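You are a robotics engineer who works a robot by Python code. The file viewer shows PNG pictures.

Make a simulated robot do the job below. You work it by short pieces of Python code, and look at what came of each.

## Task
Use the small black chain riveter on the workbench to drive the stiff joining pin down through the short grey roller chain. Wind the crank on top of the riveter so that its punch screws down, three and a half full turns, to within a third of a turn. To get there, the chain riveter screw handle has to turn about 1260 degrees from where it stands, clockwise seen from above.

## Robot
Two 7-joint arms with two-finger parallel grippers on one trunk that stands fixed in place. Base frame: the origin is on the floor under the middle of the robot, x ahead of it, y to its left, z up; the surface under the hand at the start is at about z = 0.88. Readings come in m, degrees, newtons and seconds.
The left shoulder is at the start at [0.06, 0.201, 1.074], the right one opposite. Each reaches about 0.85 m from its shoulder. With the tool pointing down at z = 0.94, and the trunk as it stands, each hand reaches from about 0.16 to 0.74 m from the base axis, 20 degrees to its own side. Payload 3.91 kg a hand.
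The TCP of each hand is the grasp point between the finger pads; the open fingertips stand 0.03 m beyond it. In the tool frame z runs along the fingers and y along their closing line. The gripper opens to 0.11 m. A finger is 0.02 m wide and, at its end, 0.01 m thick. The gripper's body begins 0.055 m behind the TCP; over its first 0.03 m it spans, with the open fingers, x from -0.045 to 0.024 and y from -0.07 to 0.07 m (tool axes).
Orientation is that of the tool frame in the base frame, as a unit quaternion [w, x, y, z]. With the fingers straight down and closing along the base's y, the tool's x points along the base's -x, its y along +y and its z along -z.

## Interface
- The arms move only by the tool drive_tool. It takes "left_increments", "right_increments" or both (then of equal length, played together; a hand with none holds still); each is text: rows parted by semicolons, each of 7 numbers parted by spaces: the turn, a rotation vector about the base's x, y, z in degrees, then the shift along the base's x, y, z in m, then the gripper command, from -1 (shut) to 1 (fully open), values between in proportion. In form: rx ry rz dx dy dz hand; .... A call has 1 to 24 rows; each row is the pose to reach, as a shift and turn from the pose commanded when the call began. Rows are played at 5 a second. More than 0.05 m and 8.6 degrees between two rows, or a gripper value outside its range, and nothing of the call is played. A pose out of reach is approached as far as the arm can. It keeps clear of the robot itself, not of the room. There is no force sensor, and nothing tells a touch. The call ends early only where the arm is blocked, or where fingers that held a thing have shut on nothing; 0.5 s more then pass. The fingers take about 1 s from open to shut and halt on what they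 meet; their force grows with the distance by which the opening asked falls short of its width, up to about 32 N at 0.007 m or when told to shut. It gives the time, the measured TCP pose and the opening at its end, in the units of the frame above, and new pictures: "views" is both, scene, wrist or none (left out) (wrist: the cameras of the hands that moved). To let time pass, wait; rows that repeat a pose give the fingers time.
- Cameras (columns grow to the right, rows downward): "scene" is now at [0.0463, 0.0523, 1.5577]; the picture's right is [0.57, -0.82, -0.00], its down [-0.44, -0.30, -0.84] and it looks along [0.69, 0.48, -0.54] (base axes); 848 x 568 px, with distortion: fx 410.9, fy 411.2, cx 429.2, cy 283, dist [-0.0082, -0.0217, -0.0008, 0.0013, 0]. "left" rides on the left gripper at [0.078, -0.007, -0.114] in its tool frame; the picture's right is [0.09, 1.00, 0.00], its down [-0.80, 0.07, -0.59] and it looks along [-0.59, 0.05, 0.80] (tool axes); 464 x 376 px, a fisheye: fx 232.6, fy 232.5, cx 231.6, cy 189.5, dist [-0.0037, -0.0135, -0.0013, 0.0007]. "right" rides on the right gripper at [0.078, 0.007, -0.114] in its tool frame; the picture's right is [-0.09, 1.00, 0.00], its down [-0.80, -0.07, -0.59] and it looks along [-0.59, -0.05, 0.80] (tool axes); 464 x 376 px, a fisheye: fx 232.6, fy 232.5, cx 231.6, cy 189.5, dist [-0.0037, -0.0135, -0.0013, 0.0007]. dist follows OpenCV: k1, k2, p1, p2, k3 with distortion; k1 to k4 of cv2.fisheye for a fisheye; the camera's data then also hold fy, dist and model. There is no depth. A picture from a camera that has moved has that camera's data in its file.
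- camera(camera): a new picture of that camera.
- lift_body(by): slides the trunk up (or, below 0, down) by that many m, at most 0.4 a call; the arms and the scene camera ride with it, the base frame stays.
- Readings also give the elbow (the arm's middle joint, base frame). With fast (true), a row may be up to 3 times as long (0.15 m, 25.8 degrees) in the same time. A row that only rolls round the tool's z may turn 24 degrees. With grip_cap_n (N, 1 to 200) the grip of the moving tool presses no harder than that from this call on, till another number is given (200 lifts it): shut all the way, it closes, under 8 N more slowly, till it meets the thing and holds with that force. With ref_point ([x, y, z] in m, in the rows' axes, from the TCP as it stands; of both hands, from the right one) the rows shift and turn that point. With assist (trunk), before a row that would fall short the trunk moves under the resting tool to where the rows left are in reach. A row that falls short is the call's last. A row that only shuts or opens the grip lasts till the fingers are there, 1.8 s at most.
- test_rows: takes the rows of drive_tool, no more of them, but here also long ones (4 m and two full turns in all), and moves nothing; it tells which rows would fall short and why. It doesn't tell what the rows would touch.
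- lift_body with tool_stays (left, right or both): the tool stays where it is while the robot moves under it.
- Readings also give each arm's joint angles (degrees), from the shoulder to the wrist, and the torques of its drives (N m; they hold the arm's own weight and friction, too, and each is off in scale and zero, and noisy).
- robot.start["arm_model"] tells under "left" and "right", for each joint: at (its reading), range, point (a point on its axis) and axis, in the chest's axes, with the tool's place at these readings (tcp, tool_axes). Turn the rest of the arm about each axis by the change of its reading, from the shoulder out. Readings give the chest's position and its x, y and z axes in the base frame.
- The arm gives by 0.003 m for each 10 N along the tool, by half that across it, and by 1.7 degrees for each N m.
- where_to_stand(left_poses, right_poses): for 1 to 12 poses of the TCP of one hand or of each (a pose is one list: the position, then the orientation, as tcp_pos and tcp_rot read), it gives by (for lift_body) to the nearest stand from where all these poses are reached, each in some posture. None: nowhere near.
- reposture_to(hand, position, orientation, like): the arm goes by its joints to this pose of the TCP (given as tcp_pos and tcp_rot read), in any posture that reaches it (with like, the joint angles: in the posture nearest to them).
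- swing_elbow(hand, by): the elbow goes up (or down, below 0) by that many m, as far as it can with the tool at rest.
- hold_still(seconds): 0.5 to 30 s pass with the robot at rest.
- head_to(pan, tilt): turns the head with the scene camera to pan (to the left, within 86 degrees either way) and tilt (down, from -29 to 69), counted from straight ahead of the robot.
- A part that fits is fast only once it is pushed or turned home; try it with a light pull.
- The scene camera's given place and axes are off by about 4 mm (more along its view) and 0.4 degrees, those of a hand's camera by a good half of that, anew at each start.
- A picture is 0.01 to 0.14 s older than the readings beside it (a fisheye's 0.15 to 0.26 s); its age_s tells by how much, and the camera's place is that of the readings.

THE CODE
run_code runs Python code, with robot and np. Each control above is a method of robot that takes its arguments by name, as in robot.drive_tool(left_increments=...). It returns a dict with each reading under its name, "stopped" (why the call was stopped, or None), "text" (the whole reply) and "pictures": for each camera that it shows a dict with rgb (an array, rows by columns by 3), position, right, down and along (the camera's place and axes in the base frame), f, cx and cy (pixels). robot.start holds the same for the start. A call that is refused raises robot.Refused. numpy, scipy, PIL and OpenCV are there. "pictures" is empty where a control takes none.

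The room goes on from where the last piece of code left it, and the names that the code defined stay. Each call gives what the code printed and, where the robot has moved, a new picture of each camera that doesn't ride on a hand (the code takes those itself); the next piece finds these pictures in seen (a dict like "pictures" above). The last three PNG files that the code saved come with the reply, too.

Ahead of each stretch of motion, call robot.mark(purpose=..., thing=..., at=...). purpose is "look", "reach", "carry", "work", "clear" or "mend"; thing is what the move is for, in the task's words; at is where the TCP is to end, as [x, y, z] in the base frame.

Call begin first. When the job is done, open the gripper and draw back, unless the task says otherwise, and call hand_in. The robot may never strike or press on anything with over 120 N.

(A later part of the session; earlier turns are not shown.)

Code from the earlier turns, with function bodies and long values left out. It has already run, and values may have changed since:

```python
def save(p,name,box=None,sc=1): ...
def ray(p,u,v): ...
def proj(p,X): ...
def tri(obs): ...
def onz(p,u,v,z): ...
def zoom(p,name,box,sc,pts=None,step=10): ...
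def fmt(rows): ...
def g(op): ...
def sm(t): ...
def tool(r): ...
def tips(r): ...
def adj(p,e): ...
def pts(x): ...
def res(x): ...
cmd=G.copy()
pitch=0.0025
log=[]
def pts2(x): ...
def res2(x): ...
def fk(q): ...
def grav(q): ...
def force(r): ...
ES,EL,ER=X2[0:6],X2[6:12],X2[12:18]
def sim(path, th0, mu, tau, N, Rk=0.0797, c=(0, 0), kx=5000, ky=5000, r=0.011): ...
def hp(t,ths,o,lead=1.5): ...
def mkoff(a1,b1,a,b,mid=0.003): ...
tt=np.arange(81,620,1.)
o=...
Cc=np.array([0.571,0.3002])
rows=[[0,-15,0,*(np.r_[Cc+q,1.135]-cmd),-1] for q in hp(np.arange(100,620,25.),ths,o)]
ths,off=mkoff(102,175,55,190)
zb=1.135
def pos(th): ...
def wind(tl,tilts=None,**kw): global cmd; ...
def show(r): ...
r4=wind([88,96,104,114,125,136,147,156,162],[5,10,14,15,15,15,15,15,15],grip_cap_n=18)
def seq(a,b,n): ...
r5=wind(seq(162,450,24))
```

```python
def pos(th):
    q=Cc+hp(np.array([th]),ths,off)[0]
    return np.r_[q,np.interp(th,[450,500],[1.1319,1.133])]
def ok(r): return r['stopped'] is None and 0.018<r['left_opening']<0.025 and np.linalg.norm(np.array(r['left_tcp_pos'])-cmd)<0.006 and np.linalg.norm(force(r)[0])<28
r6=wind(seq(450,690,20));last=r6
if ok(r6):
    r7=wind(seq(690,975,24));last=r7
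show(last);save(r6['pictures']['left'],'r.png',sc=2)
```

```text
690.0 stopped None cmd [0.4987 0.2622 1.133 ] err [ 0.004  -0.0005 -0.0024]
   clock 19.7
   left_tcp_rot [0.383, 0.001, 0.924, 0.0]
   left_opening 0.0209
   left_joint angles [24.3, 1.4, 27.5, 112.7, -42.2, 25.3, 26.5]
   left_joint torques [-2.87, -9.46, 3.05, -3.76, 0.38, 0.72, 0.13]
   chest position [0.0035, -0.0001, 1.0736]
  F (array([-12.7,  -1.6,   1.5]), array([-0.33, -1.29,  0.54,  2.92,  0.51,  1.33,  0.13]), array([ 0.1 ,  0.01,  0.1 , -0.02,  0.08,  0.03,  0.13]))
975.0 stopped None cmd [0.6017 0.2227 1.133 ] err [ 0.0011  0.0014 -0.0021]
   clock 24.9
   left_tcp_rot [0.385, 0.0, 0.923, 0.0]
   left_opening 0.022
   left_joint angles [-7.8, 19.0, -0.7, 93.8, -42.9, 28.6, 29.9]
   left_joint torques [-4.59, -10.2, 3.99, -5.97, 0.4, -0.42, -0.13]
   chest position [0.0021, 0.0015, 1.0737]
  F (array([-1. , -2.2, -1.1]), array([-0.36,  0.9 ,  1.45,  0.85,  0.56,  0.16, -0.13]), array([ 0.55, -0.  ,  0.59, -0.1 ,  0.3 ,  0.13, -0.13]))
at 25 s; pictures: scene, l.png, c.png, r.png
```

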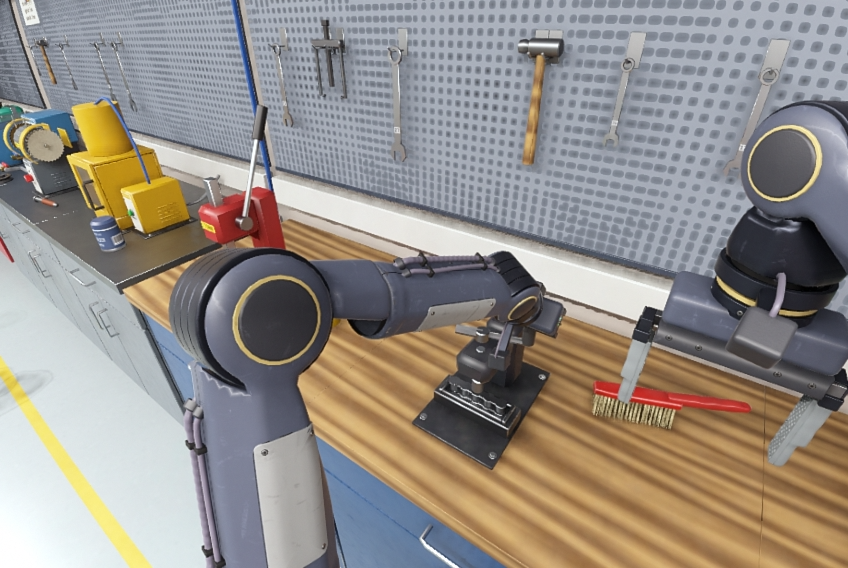

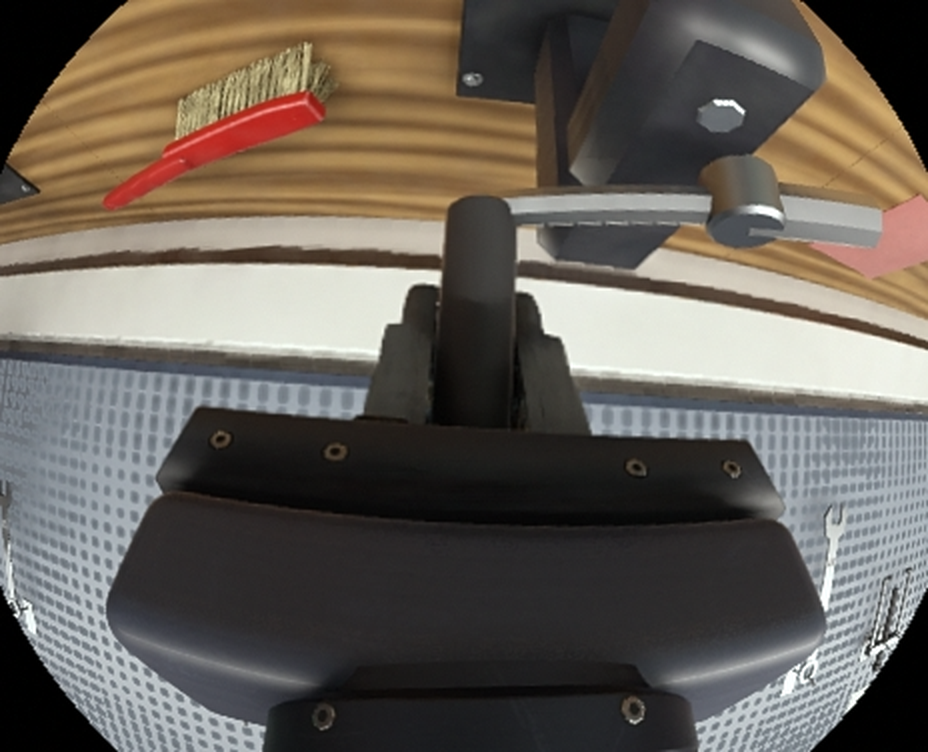

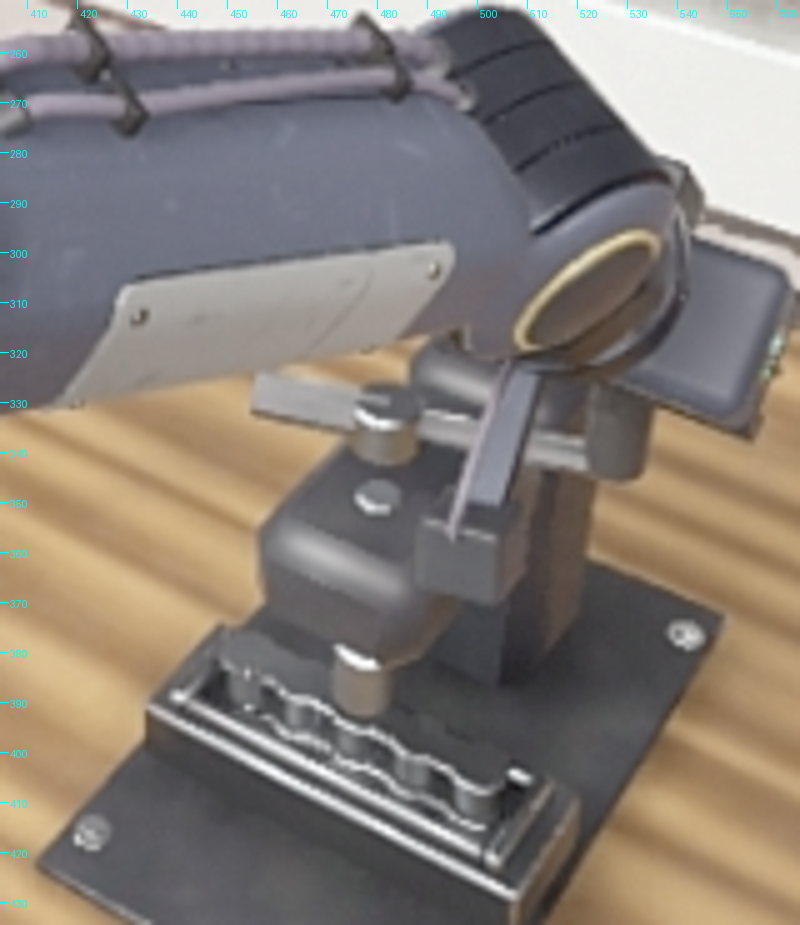

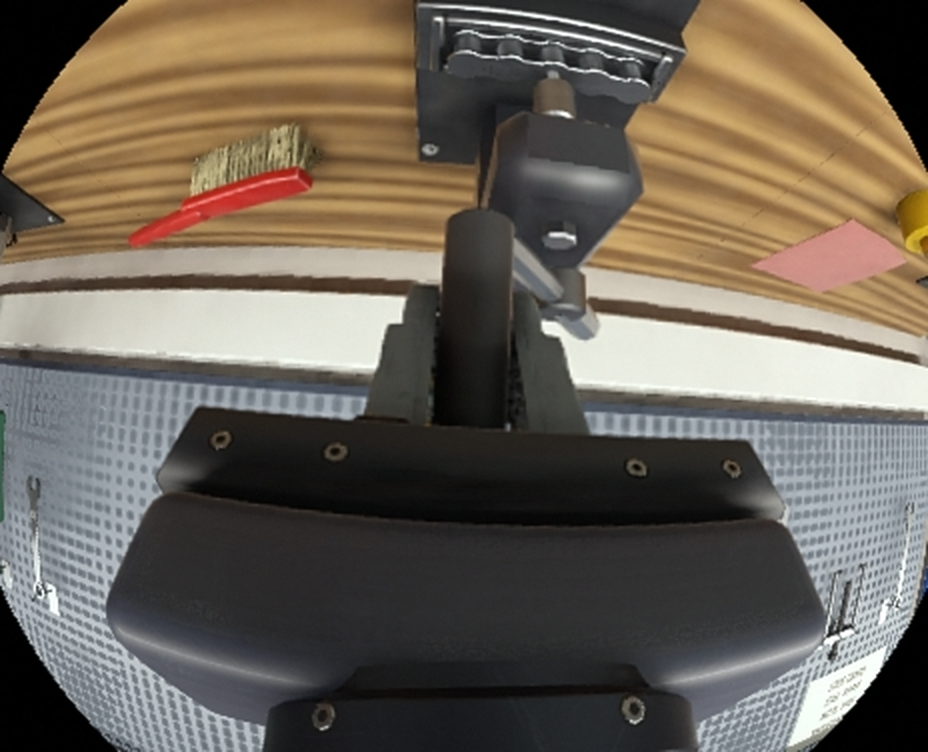

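```python
r8=wind(seq(975,1259,24))
show(r8)
```

```text
1259.0 stopped None cmd [0.6645 0.2995 1.133 ] err [-0.0048  0.0141 -0.0017]
   clock 30.1
   left_tcp_rot [0.383, -0.005, 0.924, 0.003]
   left_opening 0.0219
   left_joint angles [-9.1, 27.5, -19.2, 77.1, -5.7, 29.3, -8.2]
   left_joint torques [-17.39, -6.21, 12.74, -4.92, 2.15, -0.6, 0.11]
   chest position [0.0014, 0.0048, 1.0745]
  F (array([  7. , -22.2,  -2.9]), array([-12.3 ,   6.86,  11.27,   2.34,   2.1 ,   0.07,   0.11]), array([ 0.14, -0.03,  0.21,  0.01, -0.15, -0.02,  0.11]))
at 30 s; pictures: scene, l.png, r.png, c.png
```

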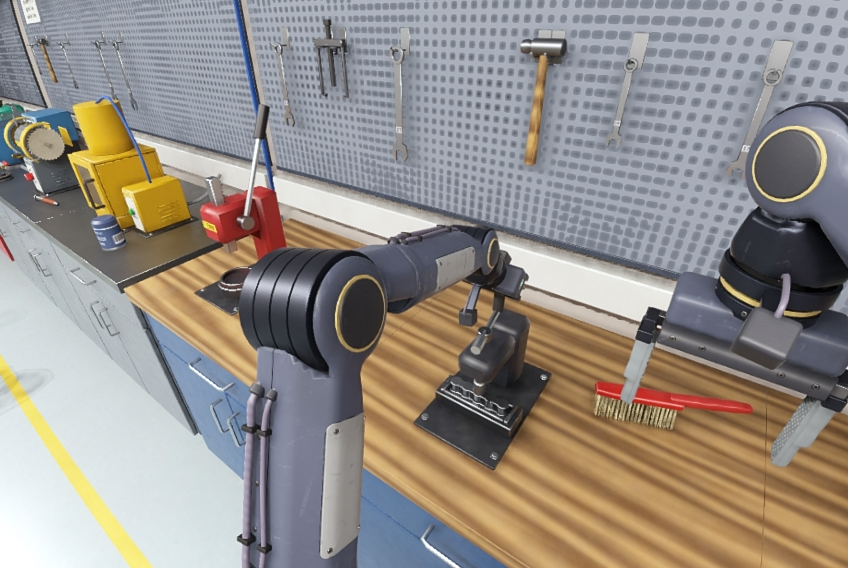

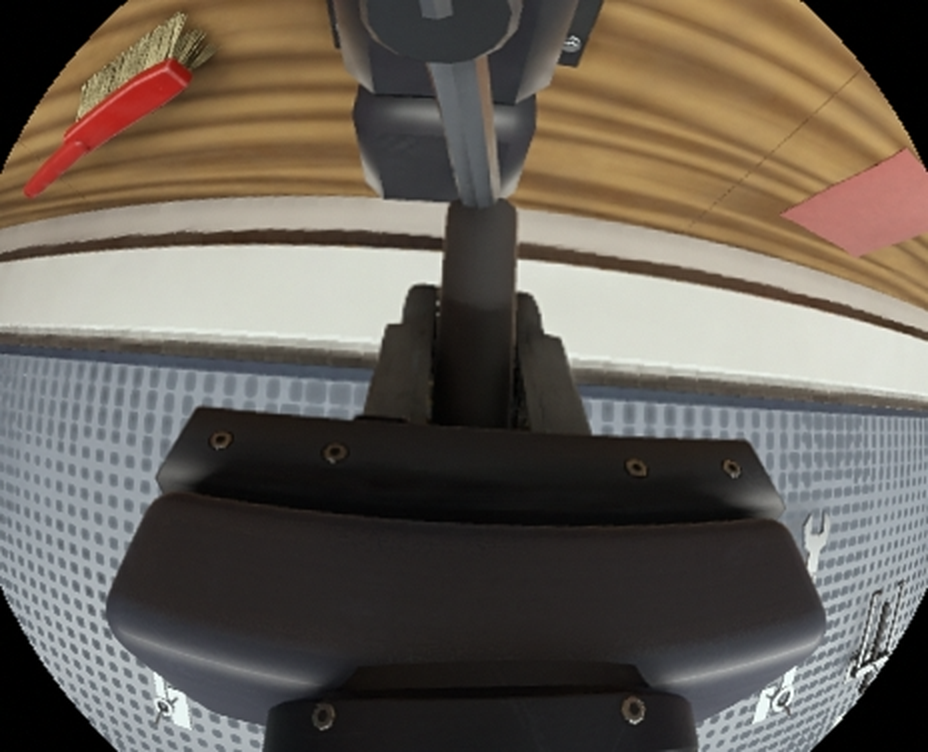

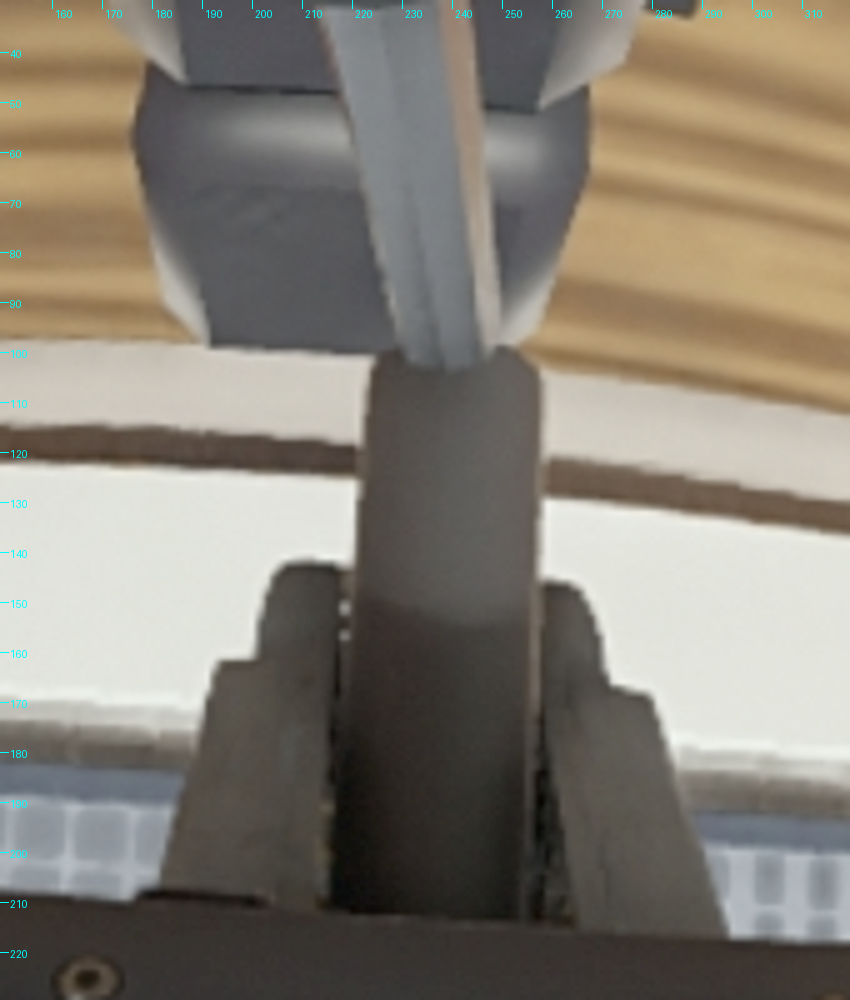

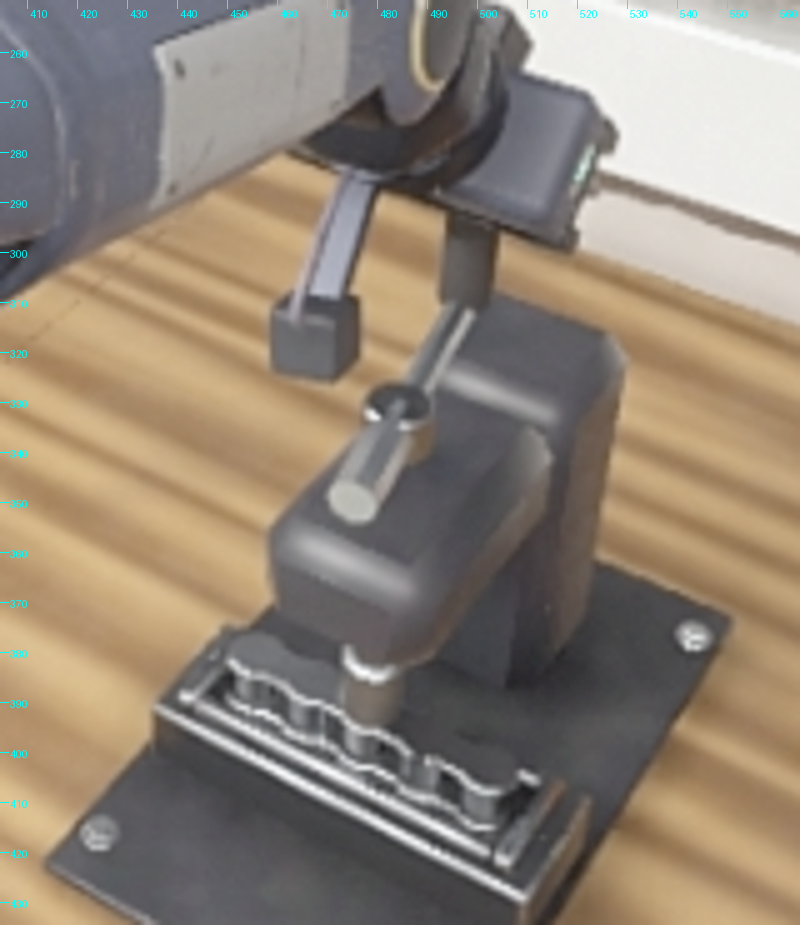

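```python
rel=np.array([0.6615,0.3135,1.133])
end=rel+np.array([-0.13,0,0.14])
rows=[[0,0,0,*((rel-cmd)*0.6),-1],[0,0,0,*(rel-cmd),-1],[0,0,0,*(rel-cmd),g(0.06)]]
n=8
rows+=[[0,0,0,*(rel+(end-rel)*sm(i/n)-cmd),g(min(0.11,0.06+0.0125*i))] for i in range(1,n+1)]
tr=robot.test_rows(left_increments=fmt(rows))['text'];print(tr)
if 'every row is in reach' in tr:
    robot.mark(purpose='clear',thing='chain riveter crank handle',at=end.tolist())
    r9=robot.drive_tool(left_increments=fmt(rows),views='both');cmd=end
    print(r9['text'])
    L9,P9=r9['pictures']['left'],r9['pictures']['scene'];R9=robot.camera(camera='right')['pictures']['right']
    save(L9,'l.png',sc=2);zoom(P9,'c.png',(405,255,565,475),5);zoom(R9,'r.png',(310,105,435,215),8)
```

```text
every row is in reach
clock: 33.5
left_tcp_pos: [0.5298, 0.3137, 1.2711]
left_tcp_rot: [0.381, -0.003, 0.924, -0.001]
left_opening: 0.1096
left_joint angles: [-21.5, 2.2, -19.9, 83.5, -19.5, 49.8, 0.4]
left_joint torques: [-2.65, -5.23, 2.79, -7.53, -0.05, -0.67, 0.06]
left_elbow: [0.0735, 0.3146, 1.394]
right_tcp_pos: [0.3777, -0.0054, 1.2877]
right_tcp_rot: [-0.002, -0.001, 1.0, 0.0]
right_opening: 0.11
right_joint angles: [-36.6, 25.5, 15.5, 61.4, -20.0, 109.1, 47.5]
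right_joint torques: [-2.79, -8.64, 2.19, -5.91, 0.03, -0.02, 0.09]
right_elbow: [0.1781, -0.2253, 1.3889]
left joints allow a turn about the tool's z of: [170.0, -170.0]
trunk travel left (down, up): [-0.518, 0.072]
chest position: [0.002, 0.0013, 1.0735]
chest axes: [[1.0, 0.0, -0.0014], [0.0, 1.0, -0.0007], [0.0014, 0.0007, 1.0]]
head pan, tilt: [34.7, 32.3]
at 34 s; pictures: scene, l.png, c.png, r.png
```

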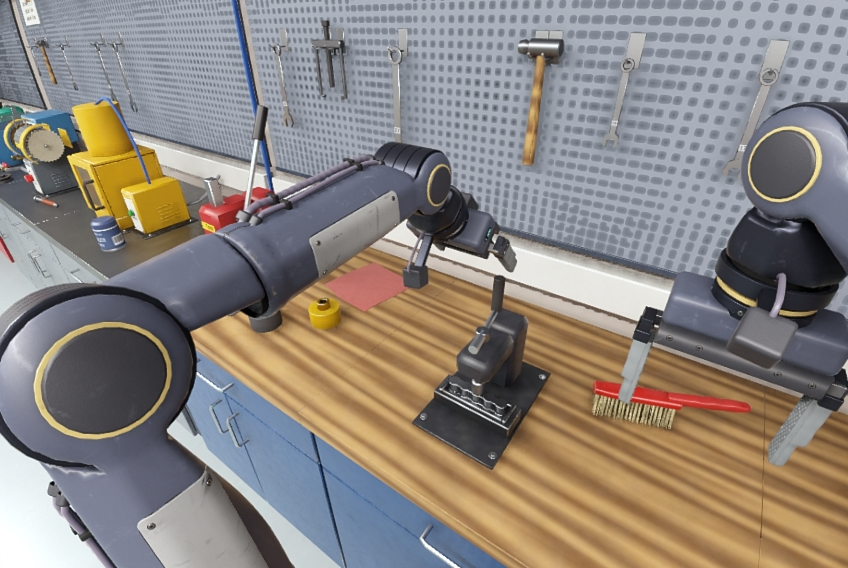

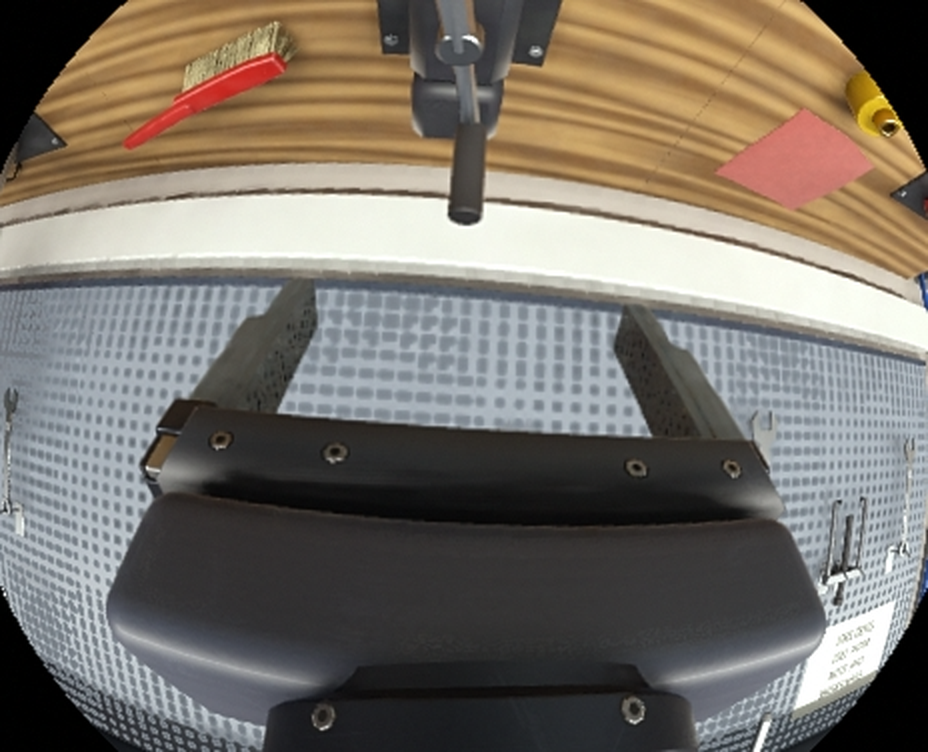

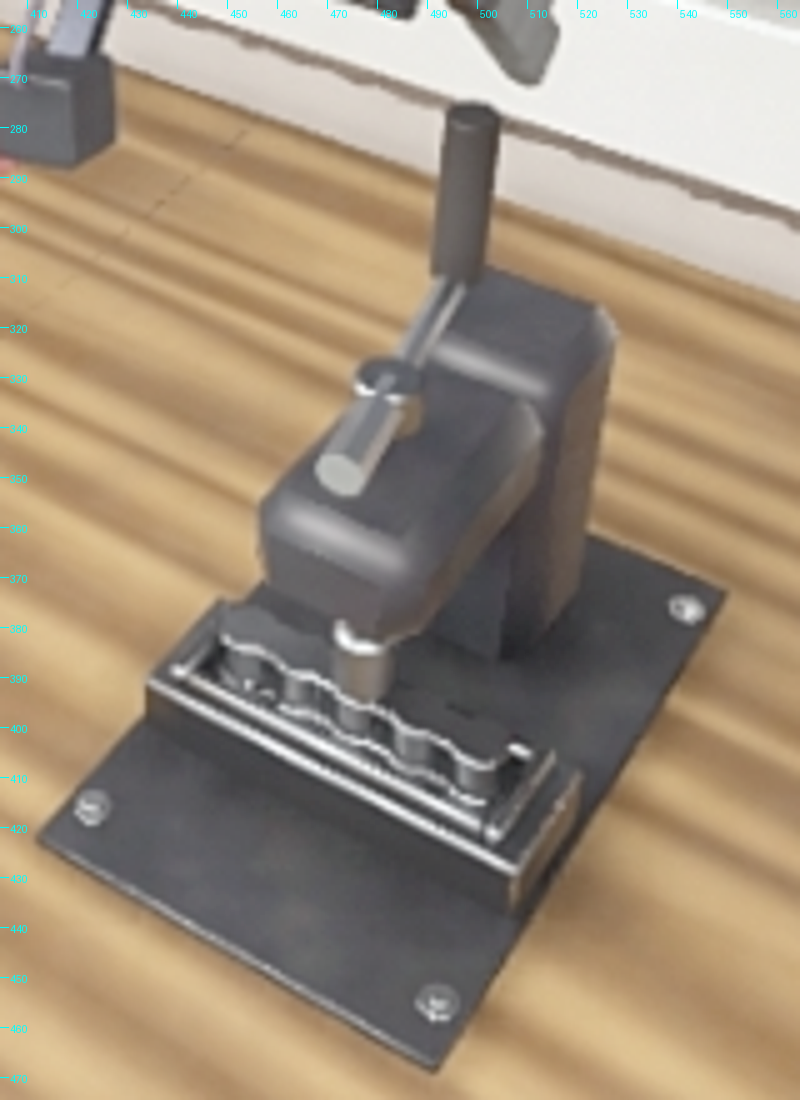

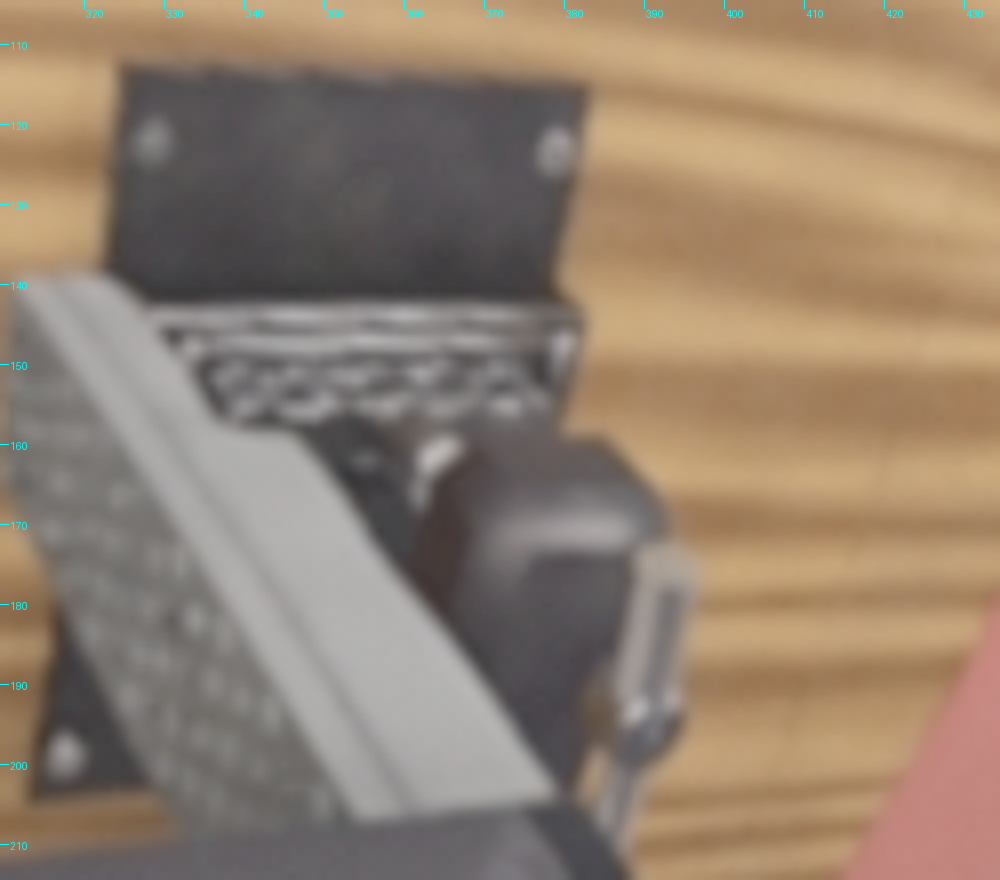

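```python
k,e=tri([(adj(P9,ES),499,277.5),(adj(L9,EL),232,107.5)]);print(k,e)
a=np.degrees(np.arctan2(k[1]-0.3003,k[0]-0.570));print('total clockwise turn',1080+180-a)
```

```text
[0.6517 0.3141 1.1557] [array([0. , 0.3]), array([0.1, 0.4])]
total clockwise turn 1250.4236644304958
at 34 s; pictures: none, as the robot has not moved
```

Request:
hand_in()

```text
Handed in.
```

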